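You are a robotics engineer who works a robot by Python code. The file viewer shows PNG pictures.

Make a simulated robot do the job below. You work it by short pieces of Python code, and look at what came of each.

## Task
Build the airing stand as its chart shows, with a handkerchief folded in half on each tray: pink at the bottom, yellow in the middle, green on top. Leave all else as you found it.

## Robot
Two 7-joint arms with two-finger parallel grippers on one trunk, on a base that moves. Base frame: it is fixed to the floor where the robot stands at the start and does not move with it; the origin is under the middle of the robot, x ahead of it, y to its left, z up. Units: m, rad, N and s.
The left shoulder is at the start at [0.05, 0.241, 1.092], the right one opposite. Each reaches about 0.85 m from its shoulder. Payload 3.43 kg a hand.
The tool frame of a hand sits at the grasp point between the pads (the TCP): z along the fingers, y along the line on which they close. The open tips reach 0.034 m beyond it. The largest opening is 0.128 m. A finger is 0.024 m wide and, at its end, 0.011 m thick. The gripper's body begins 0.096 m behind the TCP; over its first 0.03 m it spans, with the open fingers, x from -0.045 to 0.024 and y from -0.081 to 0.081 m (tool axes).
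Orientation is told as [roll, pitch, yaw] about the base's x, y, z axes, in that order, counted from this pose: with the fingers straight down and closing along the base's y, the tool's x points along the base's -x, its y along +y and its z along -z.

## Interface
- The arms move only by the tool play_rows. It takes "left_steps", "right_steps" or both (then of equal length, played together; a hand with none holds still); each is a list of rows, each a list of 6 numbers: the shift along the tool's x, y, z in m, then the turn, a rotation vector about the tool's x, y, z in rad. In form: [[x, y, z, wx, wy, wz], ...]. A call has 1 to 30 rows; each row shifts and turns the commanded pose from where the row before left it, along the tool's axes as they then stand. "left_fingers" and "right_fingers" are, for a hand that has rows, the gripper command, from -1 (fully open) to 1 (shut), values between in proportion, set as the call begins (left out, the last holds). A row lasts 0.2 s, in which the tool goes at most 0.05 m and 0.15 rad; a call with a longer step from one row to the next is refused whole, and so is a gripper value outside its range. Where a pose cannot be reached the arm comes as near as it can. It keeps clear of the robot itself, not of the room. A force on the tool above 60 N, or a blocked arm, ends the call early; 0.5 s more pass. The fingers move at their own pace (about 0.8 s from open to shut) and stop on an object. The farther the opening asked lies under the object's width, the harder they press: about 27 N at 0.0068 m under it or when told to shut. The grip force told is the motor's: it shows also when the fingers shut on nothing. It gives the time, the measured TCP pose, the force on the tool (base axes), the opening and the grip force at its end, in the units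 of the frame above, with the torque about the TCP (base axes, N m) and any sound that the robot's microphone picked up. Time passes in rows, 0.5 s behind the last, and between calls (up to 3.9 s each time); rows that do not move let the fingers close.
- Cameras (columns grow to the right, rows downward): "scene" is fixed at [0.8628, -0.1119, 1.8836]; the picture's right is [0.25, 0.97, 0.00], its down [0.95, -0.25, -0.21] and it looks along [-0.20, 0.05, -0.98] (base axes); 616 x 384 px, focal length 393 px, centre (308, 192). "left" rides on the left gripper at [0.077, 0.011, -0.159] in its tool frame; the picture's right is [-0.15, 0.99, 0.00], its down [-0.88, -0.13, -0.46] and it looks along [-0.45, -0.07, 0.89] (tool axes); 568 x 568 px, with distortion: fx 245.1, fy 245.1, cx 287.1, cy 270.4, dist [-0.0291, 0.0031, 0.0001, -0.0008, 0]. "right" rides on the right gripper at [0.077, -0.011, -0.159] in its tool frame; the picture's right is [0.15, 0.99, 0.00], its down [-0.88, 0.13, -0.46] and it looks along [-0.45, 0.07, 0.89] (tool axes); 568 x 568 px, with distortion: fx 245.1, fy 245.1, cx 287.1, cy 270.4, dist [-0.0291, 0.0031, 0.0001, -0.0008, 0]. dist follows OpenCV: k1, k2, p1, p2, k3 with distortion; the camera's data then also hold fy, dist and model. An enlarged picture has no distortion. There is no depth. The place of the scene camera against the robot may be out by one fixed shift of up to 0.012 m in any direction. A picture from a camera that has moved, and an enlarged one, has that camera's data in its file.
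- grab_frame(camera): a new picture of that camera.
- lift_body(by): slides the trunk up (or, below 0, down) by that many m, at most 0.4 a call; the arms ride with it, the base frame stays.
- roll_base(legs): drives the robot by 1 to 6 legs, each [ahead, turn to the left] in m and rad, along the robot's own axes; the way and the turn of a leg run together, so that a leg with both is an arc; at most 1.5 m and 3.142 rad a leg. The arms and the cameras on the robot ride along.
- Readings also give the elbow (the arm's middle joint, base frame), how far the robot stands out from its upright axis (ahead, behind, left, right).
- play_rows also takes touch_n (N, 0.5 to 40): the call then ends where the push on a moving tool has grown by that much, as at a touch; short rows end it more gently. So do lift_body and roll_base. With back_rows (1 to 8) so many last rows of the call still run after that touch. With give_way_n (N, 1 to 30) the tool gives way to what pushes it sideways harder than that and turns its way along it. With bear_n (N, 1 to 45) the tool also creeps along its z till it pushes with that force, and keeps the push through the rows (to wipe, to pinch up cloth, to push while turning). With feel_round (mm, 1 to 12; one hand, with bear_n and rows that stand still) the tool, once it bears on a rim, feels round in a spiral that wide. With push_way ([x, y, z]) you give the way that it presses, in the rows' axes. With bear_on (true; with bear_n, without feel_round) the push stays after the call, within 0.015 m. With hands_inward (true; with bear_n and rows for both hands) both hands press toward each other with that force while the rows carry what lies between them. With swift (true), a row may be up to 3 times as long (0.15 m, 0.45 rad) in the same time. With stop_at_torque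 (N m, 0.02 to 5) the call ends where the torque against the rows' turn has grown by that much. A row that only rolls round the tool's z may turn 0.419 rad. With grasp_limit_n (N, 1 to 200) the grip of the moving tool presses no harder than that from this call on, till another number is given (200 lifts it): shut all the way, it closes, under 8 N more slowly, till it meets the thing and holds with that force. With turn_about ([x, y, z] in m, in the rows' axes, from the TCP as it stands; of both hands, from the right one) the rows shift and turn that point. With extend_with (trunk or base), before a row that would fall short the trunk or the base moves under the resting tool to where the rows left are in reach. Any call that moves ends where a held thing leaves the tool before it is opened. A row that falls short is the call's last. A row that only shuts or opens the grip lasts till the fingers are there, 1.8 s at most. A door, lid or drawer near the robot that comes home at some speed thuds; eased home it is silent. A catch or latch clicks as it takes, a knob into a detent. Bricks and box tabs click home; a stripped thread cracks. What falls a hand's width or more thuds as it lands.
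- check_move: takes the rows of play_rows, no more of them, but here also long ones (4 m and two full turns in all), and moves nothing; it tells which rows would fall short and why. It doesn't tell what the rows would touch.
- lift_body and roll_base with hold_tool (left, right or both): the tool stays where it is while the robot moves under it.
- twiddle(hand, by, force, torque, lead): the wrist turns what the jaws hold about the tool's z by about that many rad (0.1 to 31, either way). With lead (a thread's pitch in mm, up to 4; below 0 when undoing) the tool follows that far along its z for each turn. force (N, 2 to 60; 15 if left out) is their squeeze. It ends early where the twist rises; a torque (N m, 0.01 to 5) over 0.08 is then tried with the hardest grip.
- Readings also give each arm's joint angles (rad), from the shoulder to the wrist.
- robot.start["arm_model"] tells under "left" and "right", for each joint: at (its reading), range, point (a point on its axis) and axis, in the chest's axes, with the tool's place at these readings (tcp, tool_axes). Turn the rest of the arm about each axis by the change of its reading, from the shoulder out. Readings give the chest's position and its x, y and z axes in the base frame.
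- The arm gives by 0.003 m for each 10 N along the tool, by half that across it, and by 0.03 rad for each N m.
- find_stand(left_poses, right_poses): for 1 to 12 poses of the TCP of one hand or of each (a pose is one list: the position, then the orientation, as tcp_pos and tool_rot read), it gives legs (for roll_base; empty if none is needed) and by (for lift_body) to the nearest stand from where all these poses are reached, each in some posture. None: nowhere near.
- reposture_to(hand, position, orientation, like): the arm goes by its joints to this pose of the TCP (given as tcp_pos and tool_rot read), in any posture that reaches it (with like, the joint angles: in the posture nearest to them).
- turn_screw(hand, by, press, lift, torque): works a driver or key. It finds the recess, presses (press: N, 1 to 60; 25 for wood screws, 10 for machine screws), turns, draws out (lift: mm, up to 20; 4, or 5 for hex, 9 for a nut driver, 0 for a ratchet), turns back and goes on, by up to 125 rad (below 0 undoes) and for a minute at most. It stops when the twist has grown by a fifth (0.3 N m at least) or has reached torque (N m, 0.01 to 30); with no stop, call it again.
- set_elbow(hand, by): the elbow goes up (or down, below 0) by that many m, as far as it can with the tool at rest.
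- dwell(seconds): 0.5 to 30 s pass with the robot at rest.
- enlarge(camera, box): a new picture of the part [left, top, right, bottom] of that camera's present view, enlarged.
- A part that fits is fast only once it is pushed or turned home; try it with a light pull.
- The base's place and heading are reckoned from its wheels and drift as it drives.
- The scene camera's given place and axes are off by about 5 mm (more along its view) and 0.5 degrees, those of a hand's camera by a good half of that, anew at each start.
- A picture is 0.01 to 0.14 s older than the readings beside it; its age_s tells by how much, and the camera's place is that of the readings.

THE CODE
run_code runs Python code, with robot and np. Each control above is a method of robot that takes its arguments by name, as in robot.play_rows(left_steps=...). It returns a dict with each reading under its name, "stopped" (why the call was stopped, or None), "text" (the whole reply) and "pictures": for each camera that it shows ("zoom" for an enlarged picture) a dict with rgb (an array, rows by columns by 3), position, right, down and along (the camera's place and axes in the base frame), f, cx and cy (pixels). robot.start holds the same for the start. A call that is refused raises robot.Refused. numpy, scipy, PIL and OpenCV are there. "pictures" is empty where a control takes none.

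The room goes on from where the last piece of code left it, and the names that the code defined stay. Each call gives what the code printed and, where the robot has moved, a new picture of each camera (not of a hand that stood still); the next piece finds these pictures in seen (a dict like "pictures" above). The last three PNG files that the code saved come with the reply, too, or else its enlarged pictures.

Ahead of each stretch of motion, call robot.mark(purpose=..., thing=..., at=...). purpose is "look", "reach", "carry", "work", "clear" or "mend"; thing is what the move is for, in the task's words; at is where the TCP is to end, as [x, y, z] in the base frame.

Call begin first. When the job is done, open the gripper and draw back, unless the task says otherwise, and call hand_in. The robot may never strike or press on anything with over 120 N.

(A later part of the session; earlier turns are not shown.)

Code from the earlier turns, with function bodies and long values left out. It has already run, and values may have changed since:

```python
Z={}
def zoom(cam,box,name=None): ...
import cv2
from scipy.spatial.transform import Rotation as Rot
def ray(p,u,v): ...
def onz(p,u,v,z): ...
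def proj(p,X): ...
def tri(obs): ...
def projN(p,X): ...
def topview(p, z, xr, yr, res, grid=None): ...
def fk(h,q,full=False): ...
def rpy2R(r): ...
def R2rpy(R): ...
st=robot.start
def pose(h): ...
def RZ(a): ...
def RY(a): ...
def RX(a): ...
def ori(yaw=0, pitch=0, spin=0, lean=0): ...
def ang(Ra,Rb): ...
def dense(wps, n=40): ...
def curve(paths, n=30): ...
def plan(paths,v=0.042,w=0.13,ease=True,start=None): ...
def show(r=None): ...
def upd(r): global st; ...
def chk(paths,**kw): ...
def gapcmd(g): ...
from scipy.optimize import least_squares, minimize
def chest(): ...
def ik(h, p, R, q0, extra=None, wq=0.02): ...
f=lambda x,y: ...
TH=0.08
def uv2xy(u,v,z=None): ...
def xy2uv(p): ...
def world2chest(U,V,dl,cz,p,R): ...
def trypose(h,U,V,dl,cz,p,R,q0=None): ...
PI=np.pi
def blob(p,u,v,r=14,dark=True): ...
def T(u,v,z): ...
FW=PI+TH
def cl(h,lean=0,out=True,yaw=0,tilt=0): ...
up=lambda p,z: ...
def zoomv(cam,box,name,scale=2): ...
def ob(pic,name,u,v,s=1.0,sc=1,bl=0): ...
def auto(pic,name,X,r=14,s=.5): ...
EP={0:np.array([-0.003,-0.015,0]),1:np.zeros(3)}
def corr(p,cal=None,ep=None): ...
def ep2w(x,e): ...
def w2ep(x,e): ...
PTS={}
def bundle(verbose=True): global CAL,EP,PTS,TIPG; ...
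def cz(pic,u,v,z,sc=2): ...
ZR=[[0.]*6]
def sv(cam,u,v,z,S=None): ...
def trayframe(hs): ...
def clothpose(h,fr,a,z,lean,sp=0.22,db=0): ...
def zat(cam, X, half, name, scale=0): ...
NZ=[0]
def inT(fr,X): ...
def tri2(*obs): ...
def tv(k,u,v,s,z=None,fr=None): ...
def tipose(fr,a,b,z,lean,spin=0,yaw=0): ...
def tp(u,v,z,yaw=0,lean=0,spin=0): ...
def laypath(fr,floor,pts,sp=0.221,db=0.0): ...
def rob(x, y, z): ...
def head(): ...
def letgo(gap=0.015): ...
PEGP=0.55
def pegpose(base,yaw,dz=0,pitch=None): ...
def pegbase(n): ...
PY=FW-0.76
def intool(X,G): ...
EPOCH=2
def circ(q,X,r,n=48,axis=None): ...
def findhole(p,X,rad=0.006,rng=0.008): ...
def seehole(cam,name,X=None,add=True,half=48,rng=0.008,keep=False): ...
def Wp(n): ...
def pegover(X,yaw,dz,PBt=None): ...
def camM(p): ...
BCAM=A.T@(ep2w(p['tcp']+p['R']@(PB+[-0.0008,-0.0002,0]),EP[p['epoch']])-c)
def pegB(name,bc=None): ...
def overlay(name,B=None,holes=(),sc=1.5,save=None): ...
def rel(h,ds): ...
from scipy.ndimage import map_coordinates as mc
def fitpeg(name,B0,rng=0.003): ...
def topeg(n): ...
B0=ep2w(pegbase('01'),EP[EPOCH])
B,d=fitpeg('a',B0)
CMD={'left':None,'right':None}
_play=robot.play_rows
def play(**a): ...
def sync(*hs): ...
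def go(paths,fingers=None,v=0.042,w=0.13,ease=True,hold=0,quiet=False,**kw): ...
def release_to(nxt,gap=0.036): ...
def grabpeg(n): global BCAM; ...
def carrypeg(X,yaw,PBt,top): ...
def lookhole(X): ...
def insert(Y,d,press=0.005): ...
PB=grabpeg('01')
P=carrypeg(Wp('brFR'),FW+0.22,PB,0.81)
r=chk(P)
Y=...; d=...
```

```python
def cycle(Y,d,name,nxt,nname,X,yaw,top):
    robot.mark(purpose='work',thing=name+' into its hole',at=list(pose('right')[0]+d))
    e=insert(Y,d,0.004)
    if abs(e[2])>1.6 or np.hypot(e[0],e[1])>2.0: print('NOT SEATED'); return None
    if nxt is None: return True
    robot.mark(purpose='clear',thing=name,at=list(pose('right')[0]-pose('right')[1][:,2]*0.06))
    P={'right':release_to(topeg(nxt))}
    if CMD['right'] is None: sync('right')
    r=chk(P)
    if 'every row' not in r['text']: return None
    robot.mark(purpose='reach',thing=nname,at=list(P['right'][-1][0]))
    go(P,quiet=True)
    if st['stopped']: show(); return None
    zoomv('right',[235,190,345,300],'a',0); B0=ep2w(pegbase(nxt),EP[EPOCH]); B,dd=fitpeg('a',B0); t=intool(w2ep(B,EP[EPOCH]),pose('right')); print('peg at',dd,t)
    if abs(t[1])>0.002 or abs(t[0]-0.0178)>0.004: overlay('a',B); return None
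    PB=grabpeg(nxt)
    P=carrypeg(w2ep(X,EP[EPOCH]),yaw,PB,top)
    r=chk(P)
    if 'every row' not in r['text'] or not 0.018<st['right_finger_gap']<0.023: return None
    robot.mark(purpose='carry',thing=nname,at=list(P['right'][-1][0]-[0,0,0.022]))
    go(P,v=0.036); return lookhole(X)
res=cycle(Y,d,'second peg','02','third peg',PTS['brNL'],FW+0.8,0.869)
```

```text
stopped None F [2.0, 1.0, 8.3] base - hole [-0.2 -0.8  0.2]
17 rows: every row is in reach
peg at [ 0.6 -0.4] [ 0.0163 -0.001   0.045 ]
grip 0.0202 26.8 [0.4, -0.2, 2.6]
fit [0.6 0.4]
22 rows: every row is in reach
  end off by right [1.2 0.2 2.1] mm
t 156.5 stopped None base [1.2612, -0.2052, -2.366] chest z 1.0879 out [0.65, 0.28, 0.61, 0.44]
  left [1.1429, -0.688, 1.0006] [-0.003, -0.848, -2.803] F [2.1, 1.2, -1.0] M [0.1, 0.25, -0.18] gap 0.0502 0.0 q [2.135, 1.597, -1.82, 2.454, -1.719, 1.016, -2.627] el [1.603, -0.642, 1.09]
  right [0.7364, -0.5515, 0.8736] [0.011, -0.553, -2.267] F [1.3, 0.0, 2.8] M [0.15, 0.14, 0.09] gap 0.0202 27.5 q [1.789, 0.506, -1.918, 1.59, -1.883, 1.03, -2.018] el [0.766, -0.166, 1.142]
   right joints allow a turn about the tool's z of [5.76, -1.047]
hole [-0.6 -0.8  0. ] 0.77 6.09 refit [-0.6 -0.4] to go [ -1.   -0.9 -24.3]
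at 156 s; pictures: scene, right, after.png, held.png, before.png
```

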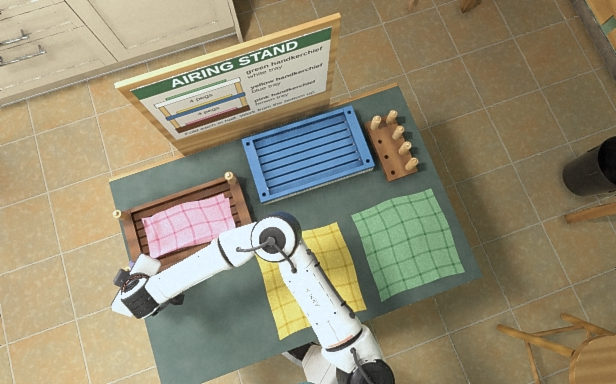

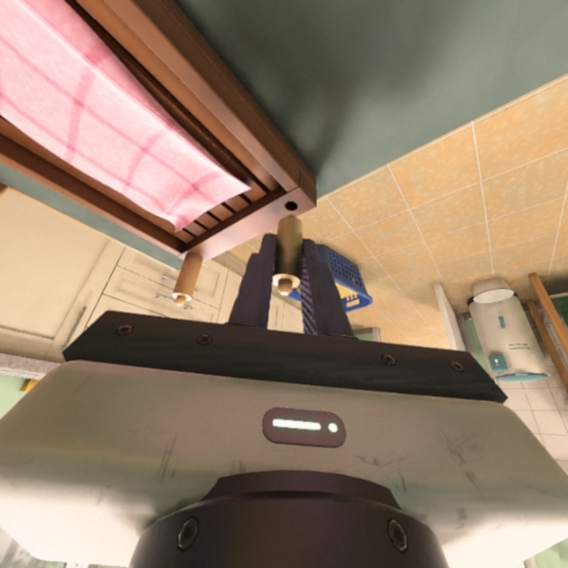

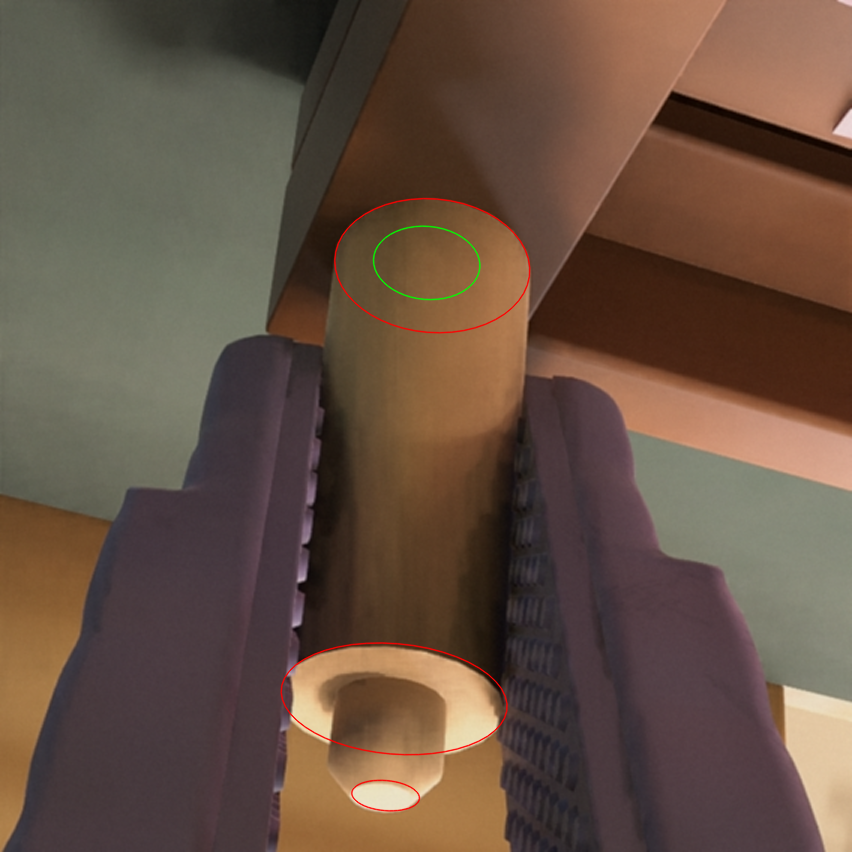

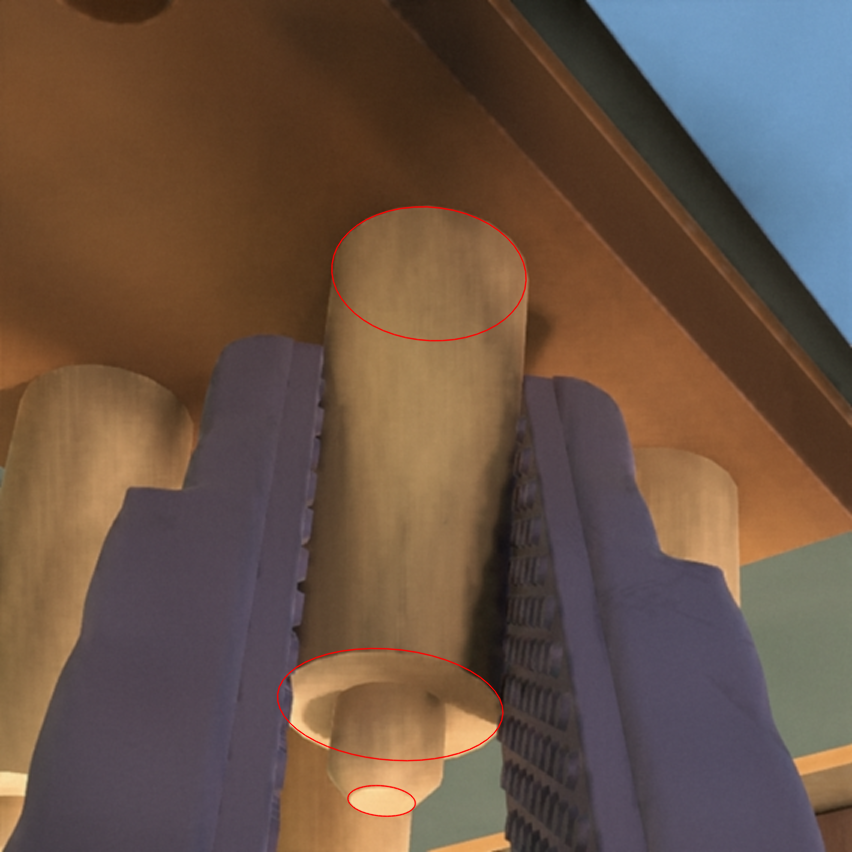

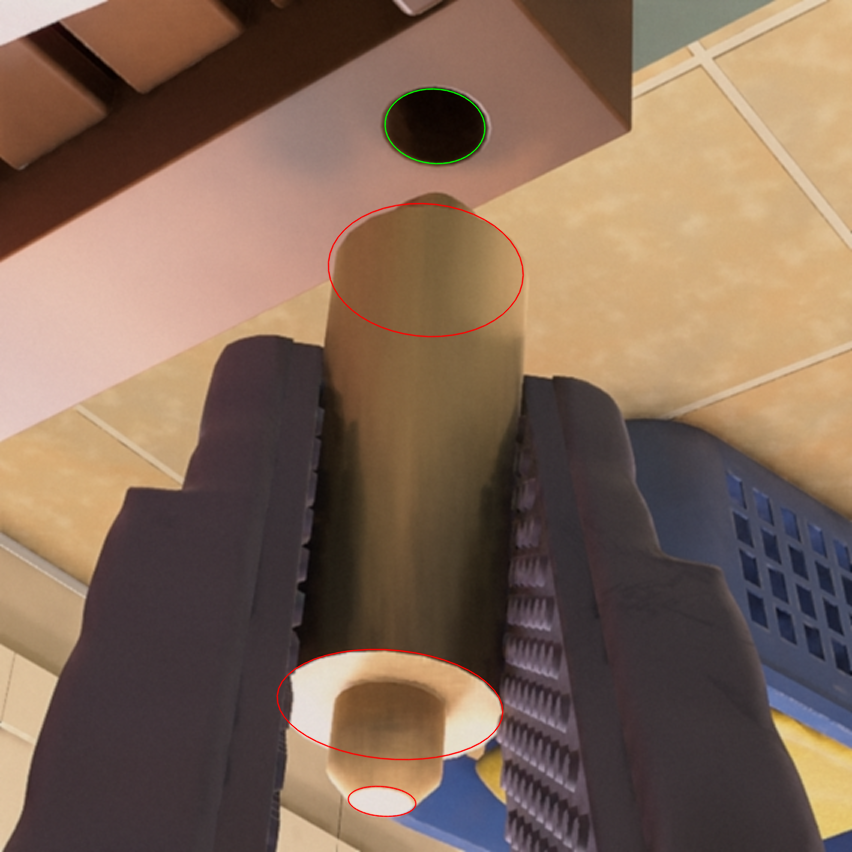

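```python
def lookhole(X):
    zoomv('right',[235,190,345,300],'a',0)
    Y,uv,s,rr=findhole(Z['a'],X,rng=0.006); B0=pegB('a'); B,dd=fitpeg('a',B0,0.0016); B=(B+B0)/2
    print('hole',((Y-X)*1000).round(1),round(s,2),round(rr*1000,2),'refit',dd,'to go',((Y-B)*1000).round(1))
    overlay('a',B,[Y],save='before'); sync('right'); return Y,Y-B,(s>0.25 and 0.0053<rr<0.0067)
Y,d,ok=lookhole(PTS['brNL'])
if ok: res=cycle(Y,d,'third peg','03','fourth peg',PTS['brNR'],FW+0.2,0.869)
```

```text
hole [-0.6 -0.8  0. ] 0.77 6.09 refit [-0.6 -0.4] to go [ -1.   -0.5 -24.3]
stopped None F [1.2, 1.7, 8.6] base - hole [-0.3 -0.5 -0. ]
24 rows: every row is in reach
  end off by right [-1.7 -0.2  4.5] mm
peg at [ 0.2 -0.8] [ 0.0213 -0.002   0.0482]
grip 0.0202 26.6 [0.9, -0.7, 2.3]
fit [0.2 1.2]
15 rows: every row is in reach
  end off by right [-0.1 -0.2  1.8] mm
t 169.5 stopped None base [1.2612, -0.2052, -2.366] chest z 1.0867 out [0.47, 0.28, 0.61, 0.6]
  left [1.1429, -0.6879, 1.0006] [-0.003, -0.848, -2.805] F [0.4, 0.4, -1.2] M [0.2, 0.18, -0.16] gap 0.0502 0.2 q [2.138, 1.595, -1.817, 2.454, -1.714, 1.018, -2.627] el [1.603, -0.642, 1.089]
  right [0.7045, -0.2503, 0.8784] [-0.005, -0.548, -2.857] F [2.0, 1.1, 3.2] M [-0.07, 0.16, 0.05] gap 0.0202 27.7 q [2.042, 1.311, -2.11, 2.335, -2.096, 1.412, -1.569] el [0.784, 0.078, 1.121]
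   right joints allow a turn about the tool's z of [4.538, -1.396]
hole [-0.7 -0.3  0. ] 0.71 6.07 refit [ 0.8 -0. ] to go [  0.5  -0.2 -23.8]
at 170 s; pictures: scene, right, after.png, held.png, before.png
```

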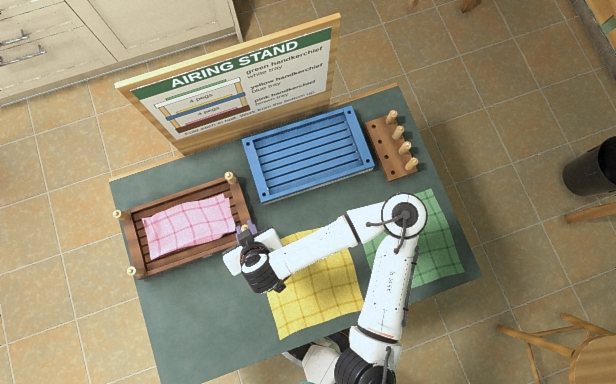

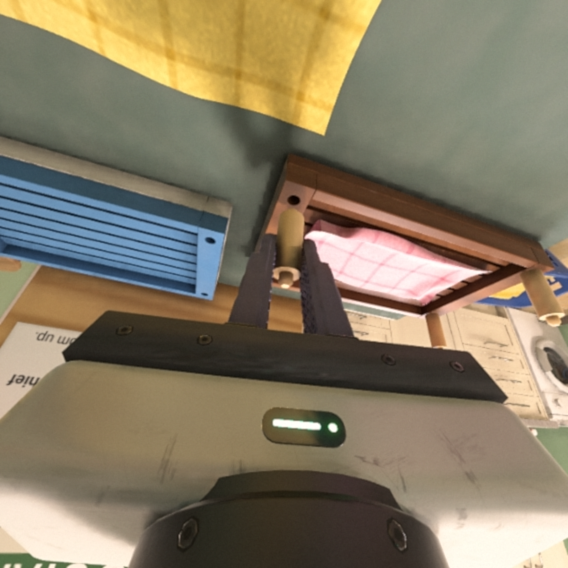

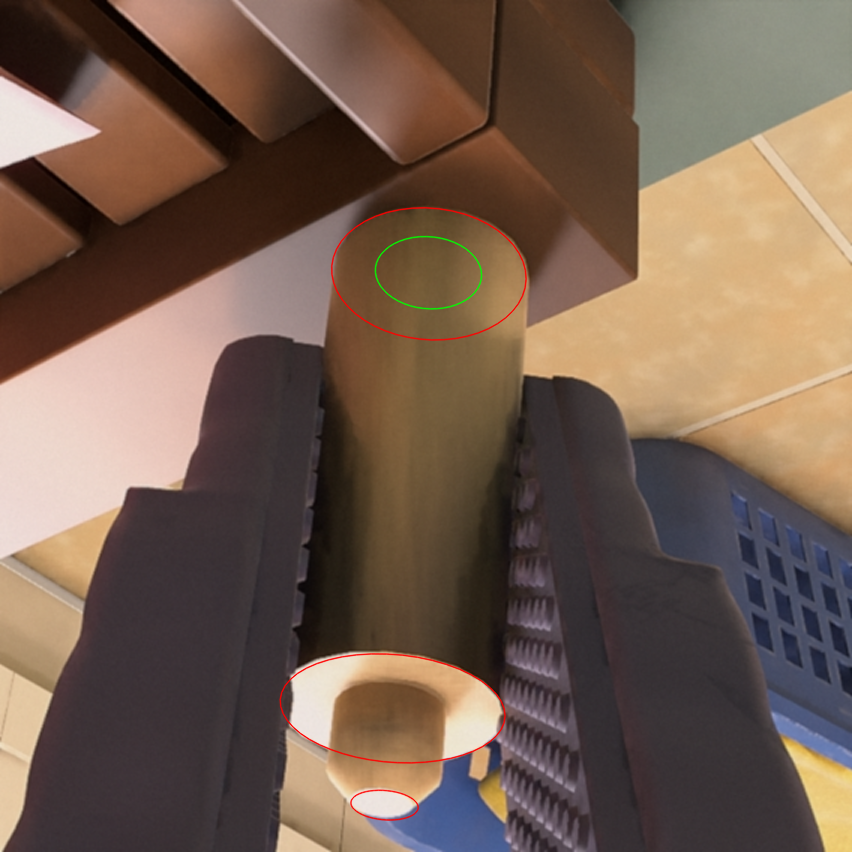

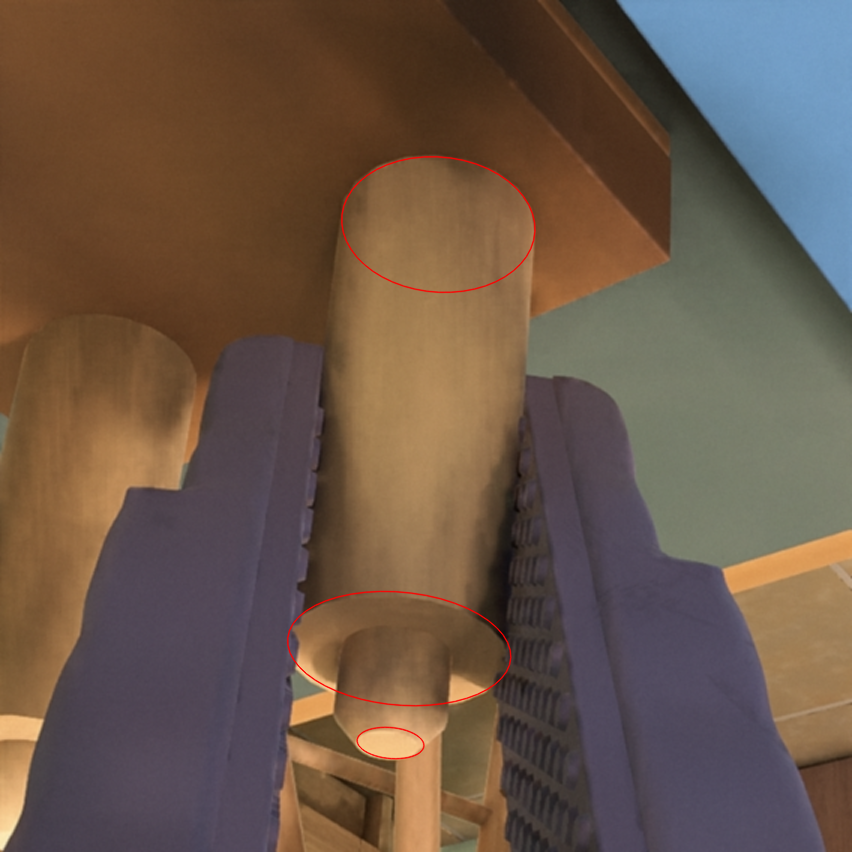

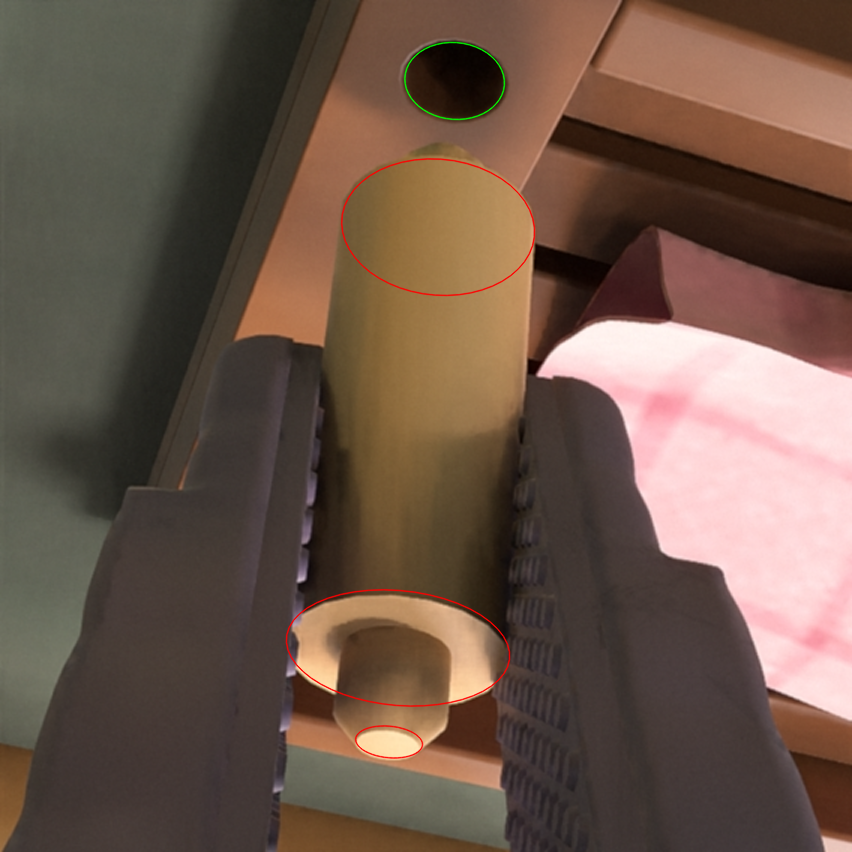

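```python
Y,d,ok=res
if ok and cycle(Y,d,'fourth peg',None,None,None,None,None):
    robot.mark(purpose='clear',thing='fourth peg',at=list(pose('right')[0]-pose('right')[1][:,2]*0.06))
    W=release_to([],gap=0.05); print(CMD['right'][0]-pose('right')[0]); sync('right')
    p,R=pose('right')
    go({'right':[W[0],(p-R[:,2]*0.065+[0,0,0.045],ori(FW+0.3,0.6))]},quiet=True)
    zoomv('scene',[100,160,270,290],'t1S',2)
    robot.mark(purpose='reach',thing='blue tray',at=list(T(0.53,0.071,0.83)))
    upd(robot.roll_base(legs=[[0,-0.77]])); sync(); show()
    EPOCH=3; EP[3]=EP[2].copy()
```

```text
stopped None F [2.4, 1.1, 9.8] base - hole [ 0.1 -0.1  0.3]
[-0.0004  0.0001 -0.0042]
  end off by right [-0.3  0.2 -3.3] mm
t 176.4 stopped None base [1.2622, -0.2047, -3.137] chest z 1.0867 out [0.47, 0.28, 0.61, 0.6]
  left [0.8396, -0.4694, 1.0] [-0.003, -0.848, 2.709] F [0.4, 0.5, -0.4] M [0.12, -0.07, -0.21] gap 0.0502 0.1 q [2.135, 1.597, -1.817, 2.454, -1.716, 1.018, -2.625] el [1.201, -0.757, 1.089]
  right [0.8609, 0.133, 0.9512] [0.002, -0.599, 2.747] F [0.5, 0.5, 2.2] M [0.03, -0.25, 0.22] gap 0.0502 0.0 q [2.168, 1.391, -1.929, 2.475, -1.922, 1.567, -1.686] el [1.142, 0.337, 1.123]
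at 176 s; pictures: scene, right, left, after.png, t1S.png
```

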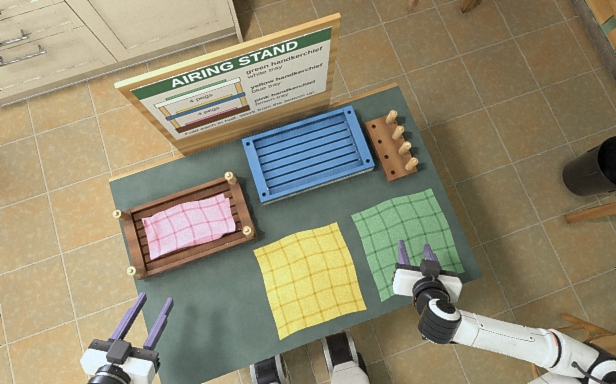

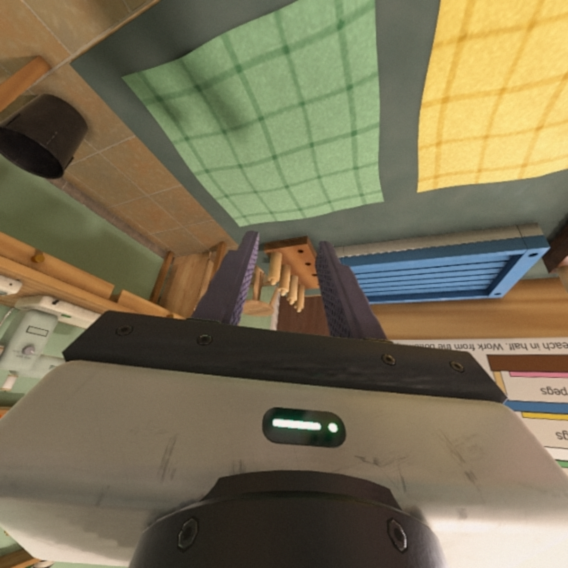

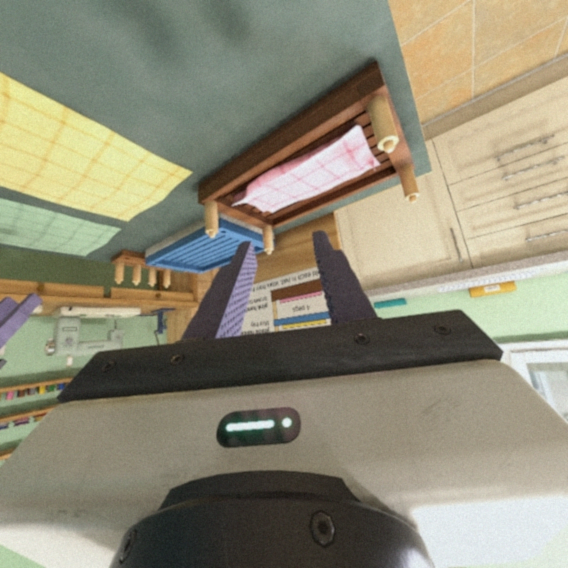

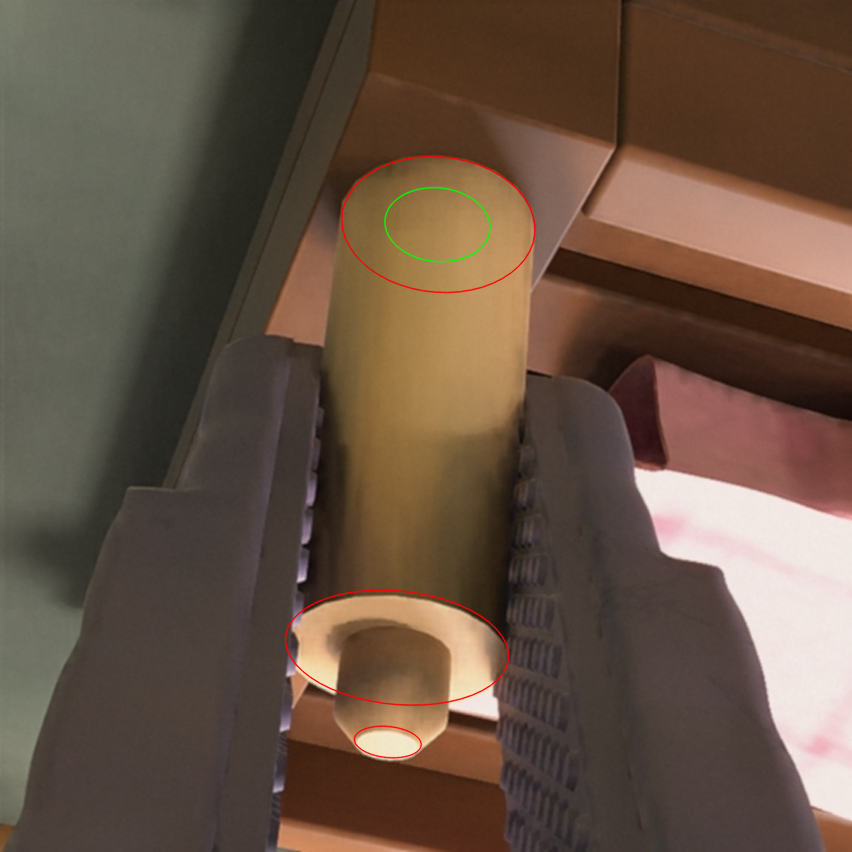

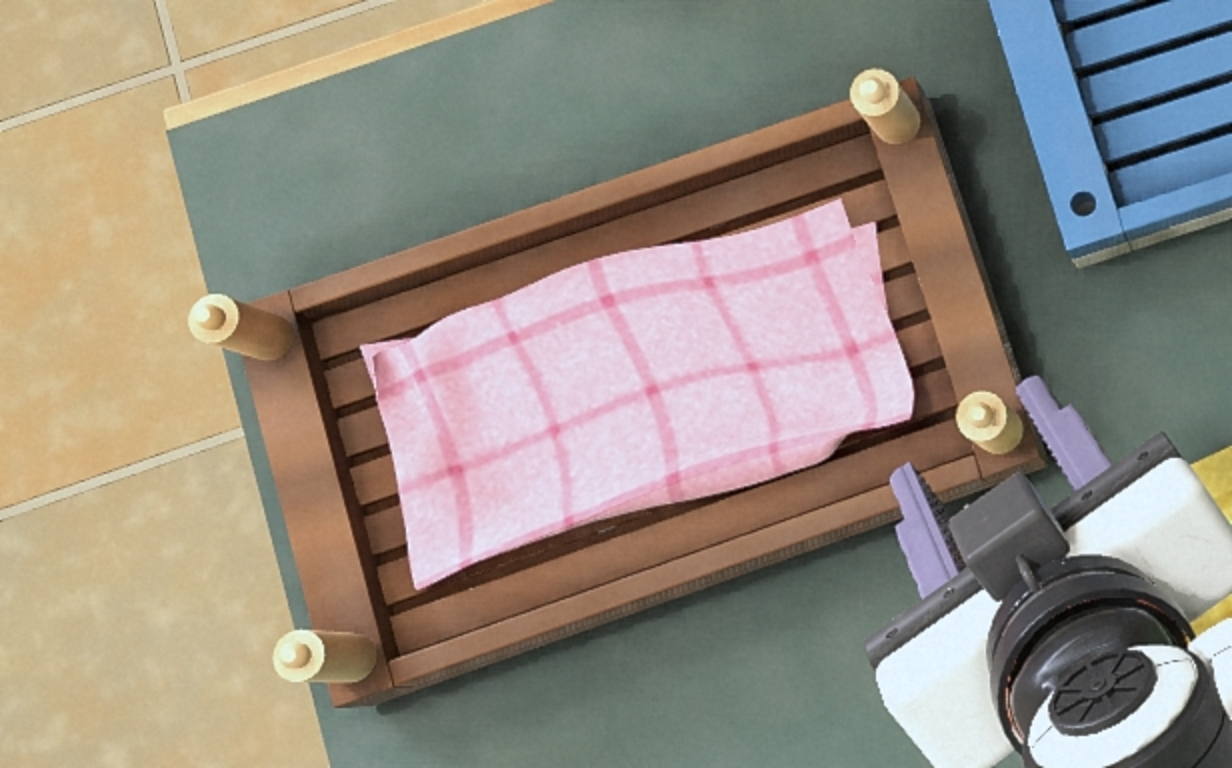

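```python
TRP=0.68
def holes(pre): return [Wp(pre+k) for k in ['FL','FR','NL','NR']]
def barpose(h,fr,dz=0,pitch=None,da=0):
    # fr: frame of the tray's top face; lowest finger corner 11.5 mm under it
    c,A,B,yw=fr; s=-1 if h=='left' else 1; R=ori(yw,TRP if pitch is None else pitch)
    corner=c+B*s*0.154+A*(0.0016+da)+[0,0,-0.0115+dz]
    return corner-R@np.array([0.012,0,0.034]),R
def shiftfr(fr,d): return (fr[0]+np.array(d,float),)+tuple(fr[1:])
BL=trayframe(holes('bl')); BRn=trayframe(holes('br')); TIER=0.0562+0.024
S1f=shiftfr(BRn,[0,0,TIER])
print(xy2uv(BL[0]),BL[3]-FW+2*PI,xy2uv(S1f[0]),S1f[3]-FW+2*PI)
pre={'left':[(T(0.66,-0.30,0.975),ori(FW-0.1,0.72)),barpose('left',BL,0.10,da=0.02),barpose('left',BL,0.045)],
     'right':[(T(0.70,0.07,0.945),ori(FW-0.12,0.66)),barpose('right',BL,0.085,da=0.03),barpose('right',BL,0.045)]}
full={h:pre[h]+[barpose(h,BL),barpose(h,BL,0.105,da=0.02),barpose(h,S1f,0.028),barpose(h,S1f)] for h in pre}
r=chk(full)
if 'every row' in r['text']:
    go(pre)
    for c,n in [('left','blNL'),('left','blFL'),('right','blNR'),('right','blFR')]: seehole(c,n)
```

```text
[ 0.5084 -0.0844  0.8084] 0.00047127209523267766 [ 0.6005 -0.4631  0.8826] 0.02231573101682116
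27 rows: every row is in reach
t 179.5 stopped None base [1.2622, -0.2047, -3.137] chest z 1.0867 out [0.78, 0.28, 0.3, 0.48]
  left [0.54, -0.1949, 0.8763] [-0.003, -0.679, -3.063] F [1.8, -1.0, -0.1] M [0.3, -0.01, -0.36] gap 0.0502 0.2 q [1.621, -0.14, -1.843, 0.7, -1.918, 1.045, -2.051] el [0.907, -0.386, 1.097]
  right [0.515, 0.1113, 0.876] [-0.004, -0.681, -3.063] F [1.3, -0.8, 2.6] M [0.17, -0.02, 0.22] gap 0.0502 0.1 q [1.674, 0.639, -1.89, 1.009, -1.611, 0.75, -2.749] el [0.949, 0.204, 1.107]
   left joints allow a turn about the tool's z of [0.873, -5.236]
   right joints allow a turn about the tool's z of [5.76, -0.175]
left blNL d mm [0.5 3. ] score 0.6 r 6.06 True
left blFL d mm [-0.3  3.8] score 0.55 r 5.92 True
right blNR d mm [1.7 2.8] score 0.68 r 6.09 True
right blFR d mm [1.2 3.5] score 0.57 r 5.95 True
at 180 s; pictures: scene, right, left, 303_zoom.png, 305_zoom.png, 307_zoom.png
```

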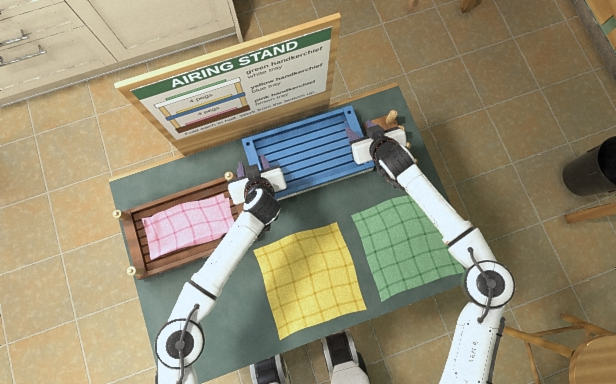

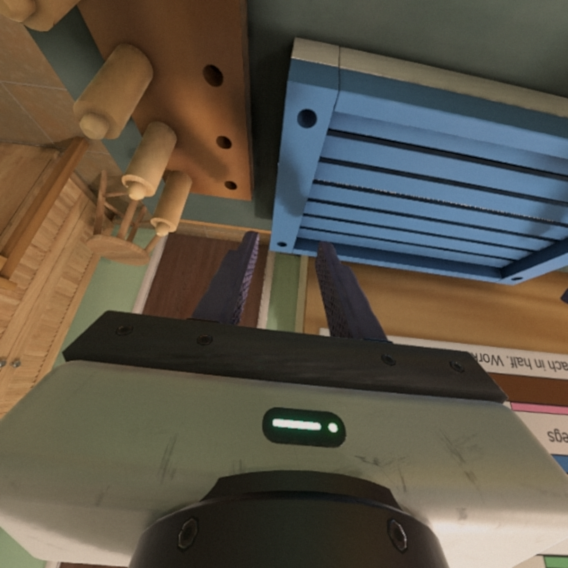

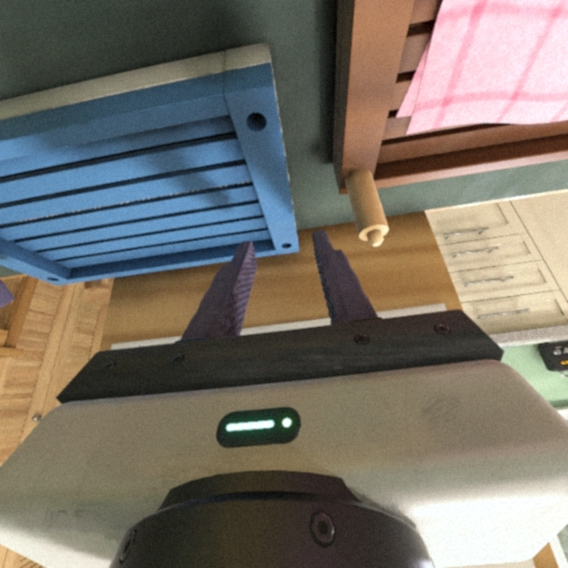

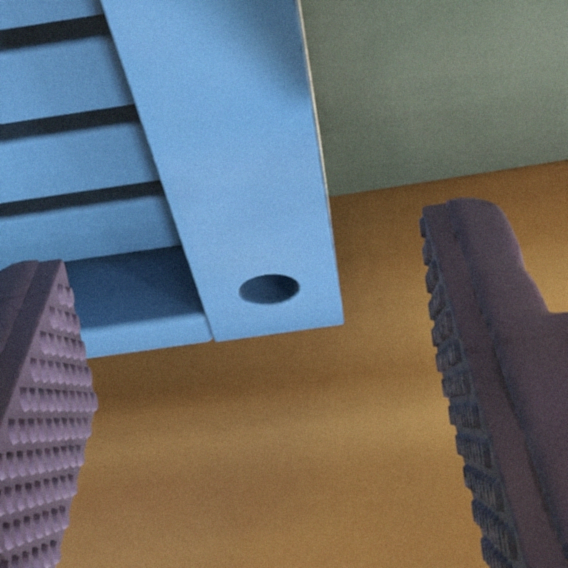

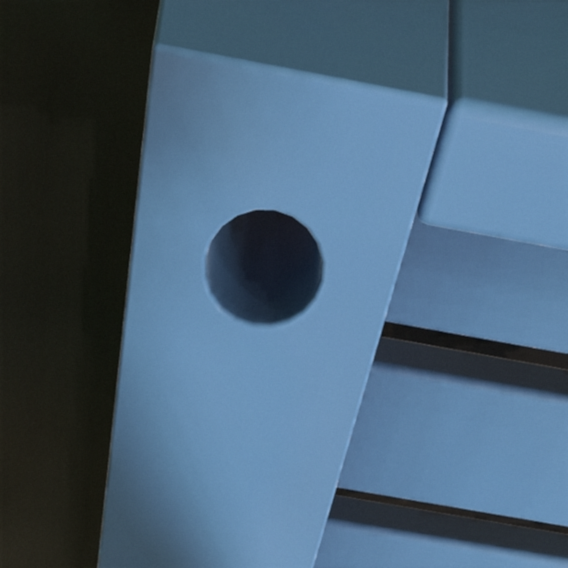

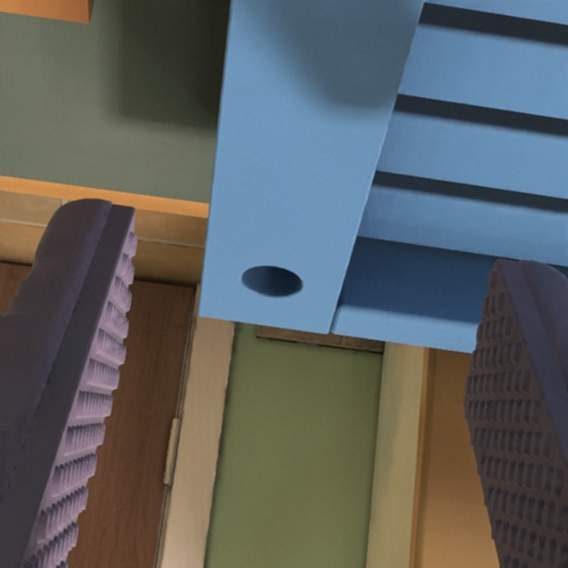

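```python
bundle(); k='z%d'%NZ[0]; q=corr(Z[k]); BLw=trayframe([PTS['bl'+n] for n in ['FL','FR','NL','NR']])
top=onz(q,410,309,BLw[0][2]); o,dv=ray(q,423,248); t=((top-o)@BLw[1])/(dv@BLw[1]); print('depth',top[2]-(o+t*dv)[2],inT(BLw,top))
print('bar edges',inT(BLw,onz(q,201,316,BLw[0][2])),inT(BLw,onz(q,329,333,BLw[0][2])))
BL=trayframe(holes('bl')); print(BL[0],[np.linalg.norm(PTS['bl'+a]-PTS['bl'+b]) for a,b in [('FL','FR'),('NL','NR'),('FL','NL'),('FR','NR')]],[np.linalg.norm(PTS['br'+a]-PTS['br'+b]) for a,b in [('FL','FR'),('NL','NR'),('FL','NL'),('FR','NR')]])
sync()
robot.mark(purpose='reach',thing='blue tray',at=list(barpose('right',BL)[0]))
go({h:[barpose(h,BL,0.02),barpose(h,BL,0.0005)] for h in ['left','right']},v=0.015)
```

```text
rms 0.27836598935541795 tips [ 1.3  3.2  2.6  1.3  0.5  0.3 -0.5 -0.  -1.1  0.  -0.7 -1.6] [0.0107 0.0321 0.001 ]
{'left': array([ 0.0035,  0.0009, -0.0031, -0.0006, -0.0033,  0.0049]), 'right': array([-0.0017,  0.0001, -0.0032, -0.0005,  0.0014, -0.0006]), 'scene': array([-0.0136, -0.0166, -0.0019, -0.0021,  0.001 , -0.0151])} {1: array([0., 0., 0.]), 0: array([-0.0235, -0.0226, -0.0061]), 2: array([ 0.001 ,  0.0011, -0.0023]), 3: array([ 0.0011, -0.0014,  0.0023])}
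depth 0.014819247075369524 [-0.0814  0.1251  0.8088]
bar edges [-0.0969  0.1671  0.8088] [-0.0965  0.1398  0.8088]
[ 0.5149 -0.0402  0.8088] [np.float64(0.30784107775549546), np.float64(0.3078940947948108), np.float64(0.1559558680425407), np.float64(0.1558091239002724)] [np.float64(0.3082050351488277), np.float64(0.30817686035882813), np.float64(0.15589106639955538), np.float64(0.15608140155608574)]
t 180.8 stopped None base [1.2622, -0.2047, -3.137] chest z 1.0867 out [0.78, 0.28, 0.3, 0.48]
  left [0.5397, -0.1933, 0.8321] [-0.003, -0.679, -3.061] F [0.6, -0.3, -0.4] M [0.27, -0.07, -0.28] gap 0.0502 0.0 q [1.543, -0.168, -1.878, 0.646, -1.955, 0.979, -2.026] el [0.909, -0.378, 1.072]
  right [0.5168, 0.1144, 0.8311] [-0.004, -0.681, -3.063] F [1.9, 0.0, 1.3] M [0.19, 0.06, 0.31] gap 0.0502 0.0 q [1.593, 0.632, -1.901, 0.988, -1.641, 0.672, -2.733] el [0.947, 0.202, 1.086]
   left joints allow a turn about the tool's z of [0.873, -5.236]
   right joints allow a turn about the tool's z of [5.76, -0.175]
at 181 s; pictures: scene, right, left
```

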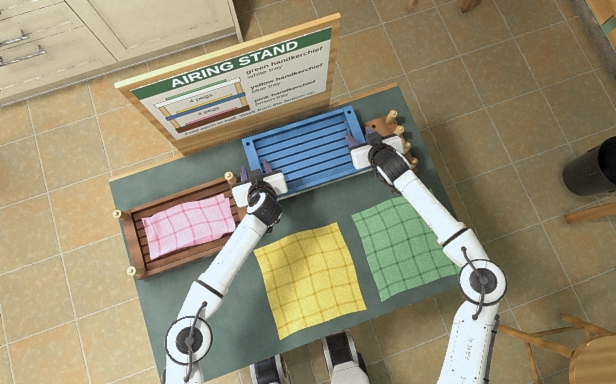

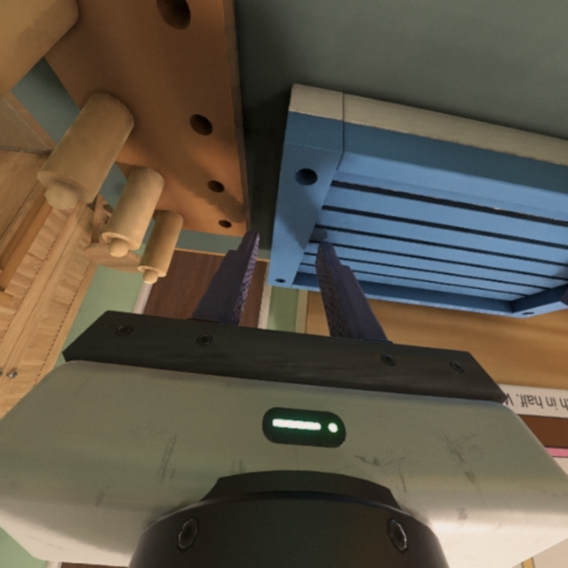

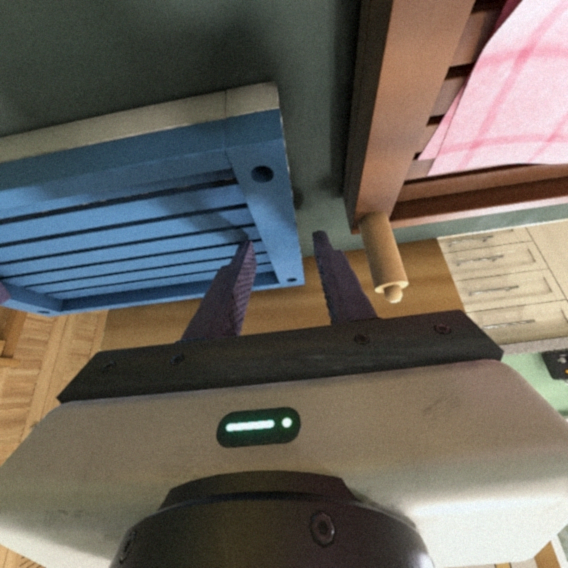

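```python
play(left_steps=rel('left',[[0,0,-0.002]])+ZR*3,right_steps=rel('right',[[0,0,-0.0015]])+ZR*3,left_fingers=1,right_fingers=1); show()
robot.mark(purpose='carry',thing='blue tray',at=list(barpose('right',S1f)[0]))
dl=BL[1]*0.006
play(left_steps=rel('left',[[0,0,0.006],dl/2+[0,0,0.012],dl/2+[0,0,0.012]]),right_steps=rel('right',[[0,0,0.006],dl/2+[0,0,0.012],dl/2+[0,0,0.012]])); show()
```

```text
t 181.7 stopped None base [1.2622, -0.2047, -3.137] chest z 1.0867 out [0.77, 0.28, 0.3, 0.48]
  left [0.5399, -0.1925, 0.8305] [0.002, -0.681, -3.067] F [-0.7, 0.5, 1.6] M [0.38, -0.26, -0.38] gap 0.0276 27.3 q [1.538, -0.175, -1.881, 0.637, -1.958, 0.977, -2.026] el [0.91, -0.376, 1.071]
  right [0.517, 0.1145, 0.8307] [0.005, -0.684, -3.068] F [1.8, -0.6, 3.6] M [0.22, 0.14, 0.24] gap 0.0276 27.5 q [1.59, 0.635, -1.897, 0.988, -1.637, 0.665, -2.737] el [0.947, 0.203, 1.085]
   left_mean force [-0.27, 0.05, 1.05]
   right_mean force [2.01, -0.16, 3.34]
   left joints allow a turn about the tool's z of [0.873, -5.236]
   right joints allow a turn about the tool's z of [5.76, -0.175]
t 182.8 stopped None base [1.2622, -0.2047, -3.137] chest z 1.0866 out [0.77, 0.28, 0.3, 0.48]
  left [0.546, -0.1928, 0.8595] [0.005, -0.681, -3.067] F [1.1, 0.4, -2.6] M [0.33, 0.04, -0.37] gap 0.0276 27.1 q [1.604, -0.133, -1.868, 0.738, -1.944, 1.035, -2.0] el [0.907, -0.388, 1.091]
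  right [0.5228, 0.1142, 0.8591] [0.007, -0.682, -3.07] F [0.7, -1.1, 0.1] M [0.05, 0.04, 0.44] gap 0.0276 26.8 q [1.649, 0.672, -1.892, 1.058, -1.646, 0.719, -2.714] el [0.954, 0.212, 1.1]
   left joints allow a turn about the tool's z of [1.047, -5.236]
   right joints allow a turn about the tool's z of [5.76, -0.175]
at 183 s; pictures: scene, right, left
```

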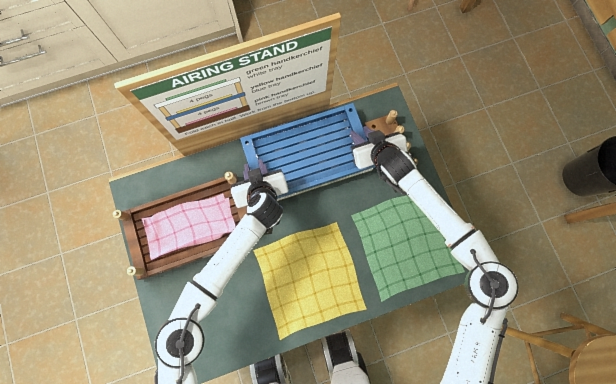

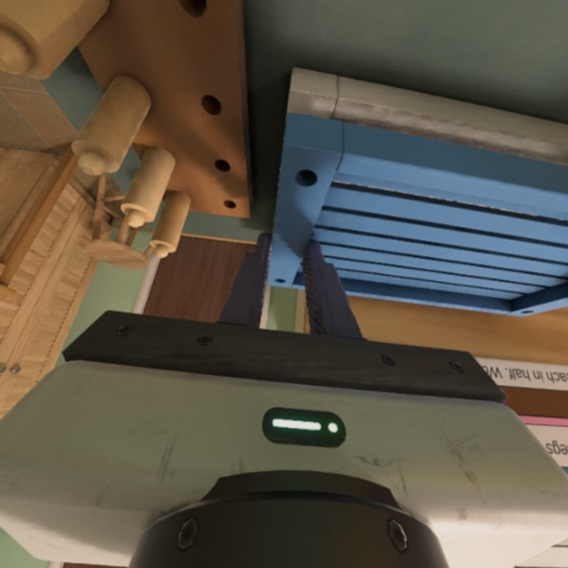

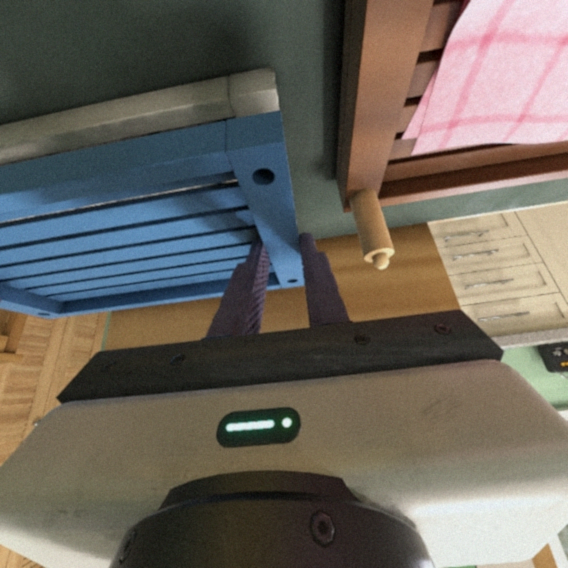

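```python
LOC={'FL':[-0.078,-0.154,0],'FR':[-0.078,0.154,0],'NL':[0.078,-0.154,0],'NR':[0.078,0.154,0]}
def fr2T(fr): return np.array(fr[0]),np.array([fr[1],fr[2],[0,0,1]]).T
def traypose(c0,R0w,cams=(('left','NL'),('left','FL'),('right','NR'),('right','FR'),('scene','FL'),('scene','FR'),('scene','NL'),('scene','NR')),rng=0.005):
    ob_=[]
    for cam,n in cams:
        X=c0+R0w@LOC[n]; NZ[0]+=1;k='z%d'%NZ[0]; p=zat(cam,X,48 if cam!='scene' else 32,k)
        if p is None: continue
        Y,uv,s,r=findhole(p,X,rng=rng); ok=s>0.3 and 0.0054<r<0.0066
        print(' ',cam,n,((Y-X)*1000).round(1)[:2],round(s,2),round(r*1000,2),ok)
        if ok: ob_.append((corr(p),n,uv))
    def res(x):
        Rw=Rot.from_rotvec(x[3:]).as_matrix()@R0w; c=c0+x[:3]; r=[]
        for q,n,uv in ob_:
            X=c+Rw@LOC[n]; dist=np.linalg.norm(X-q['position'])
            r+=list((proj(q,X)-uv)/q['f']*dist/0.0004)
        return np.r_[r,x[:3]/0.01,x[3:]/0.03]
    s=least_squares(res,np.zeros(6),x_scale=1e-3)
    Rw=Rot.from_rotvec(s.x[3:]).as_matrix()@R0w
    print('  pose delta mm',(s.x[:3]*1000).round(1),'rot',s.x[3:].round(4),'rms',np.sqrt((s.fun[:-6]**2).mean()).round(2))
    return c0+s.x[:3],Rw
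def w2o(c,Rw): e=EP[EPOCH]; return w2ep(c,e),RZ(-e[2])@Rw
def moved(h,Tfrom,Tto,src=None):
    # hand pose when the held thing goes from Tfrom to Tto (odometry frame)
    p,R=src or CMD[h]; D=Tto[1]@Tfrom[1].T
    return Tto[0]+D@(p-Tfrom[0]),D@R
cw,Rw=traypose(BLw[0]+BLw[1]*0.006+[0,0,0.029],fr2T(BLw)[1])
Tn=w2o(cw,Rw)
BRw=trayframe([PTS['br'+n] for n in ['FL','FR','NL','NR']]); S1w=fr2T(shiftfr(BRw,[0,0,TIER])); S1=w2o(*S1w)
def over(Tt,d): return (Tt[0]+np.array(d,float),Tt[1])
ways=[over((Tn[0],fr2T(BL)[1]),BL[1]*0.03+[0,0,0.066]),over(S1,[0,0,0.032]+S1[1][:,1]*0.24-S1[1][:,0]*0.03),over(S1,[0,0,0.030]+S1[1][:,1]*0.02),over(S1,[0,0,0.019])]
print([w[0] for w in ways])
P={h:[moved(h,Tn,w) for w in ways] for h in ['left','right']}
r=chk(P)
if 'every row' in r['text']: go(P,v=0.028)
```

```text
left NL [ 0.3 -0.4] 0.62 6.06 True
  left FL [ 0.4 -0.5] 0.5 5.87 True
  right NR [-0.7 -0.8] 0.64 6.03 True
  right FR [ 0.8 -0.8] 0.52 5.84 True
  scene FL [ 0.5 -0.9] 0.47 5.99 True
  scene FR [ 0.2 -1. ] 0.49 5.96 True
  scene NL [-5.4  5.2] 0.11 5.59 False
  scene NR [-5.3  2.7] 0.1 5.7 False
  pose delta mm [ 0.3 -0.7  0.2] rot [-0.     -0.004   0.0018] rms 0.4
[array([ 0.5511, -0.0381,  0.904 ]), array([ 0.5819, -0.1749,  0.9148]), array([ 0.6332, -0.391 ,  0.9128]), array([ 0.6351, -0.4109,  0.9018])]
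13 rows: every row is in reach
t 186.8 stopped None base [1.2622, -0.2047, -3.137] chest z 1.087 out [0.66, 0.28, 0.58, 0.3]
  left [0.6641, -0.5618, 0.9231] [-0.011, -0.689, -3.042] F [2.8, 2.9, 0.9] M [0.41, 0.1, -0.37] gap 0.0276 27.2 q [1.908, 1.103, -1.939, 1.798, -1.974, 0.997, -2.206] el [1.063, -0.716, 1.132]
  right [0.634, -0.2549, 0.9243] [-0.002, -0.682, -3.046] F [1.3, -3.0, 0.7] M [0.26, -0.1, 0.1] gap 0.0276 26.7 q [1.833, 0.04, -1.874, 1.307, -1.913, 1.122, -1.812] el [0.908, 0.027, 1.162]
   left joints allow a turn about the tool's z of [0.873, -5.236]
   right joints allow a turn about the tool's z of [5.236, -1.222]
at 187 s; pictures: scene, right, left, 325_zoom.png, 327_zoom.png, 329_zoom.png
```

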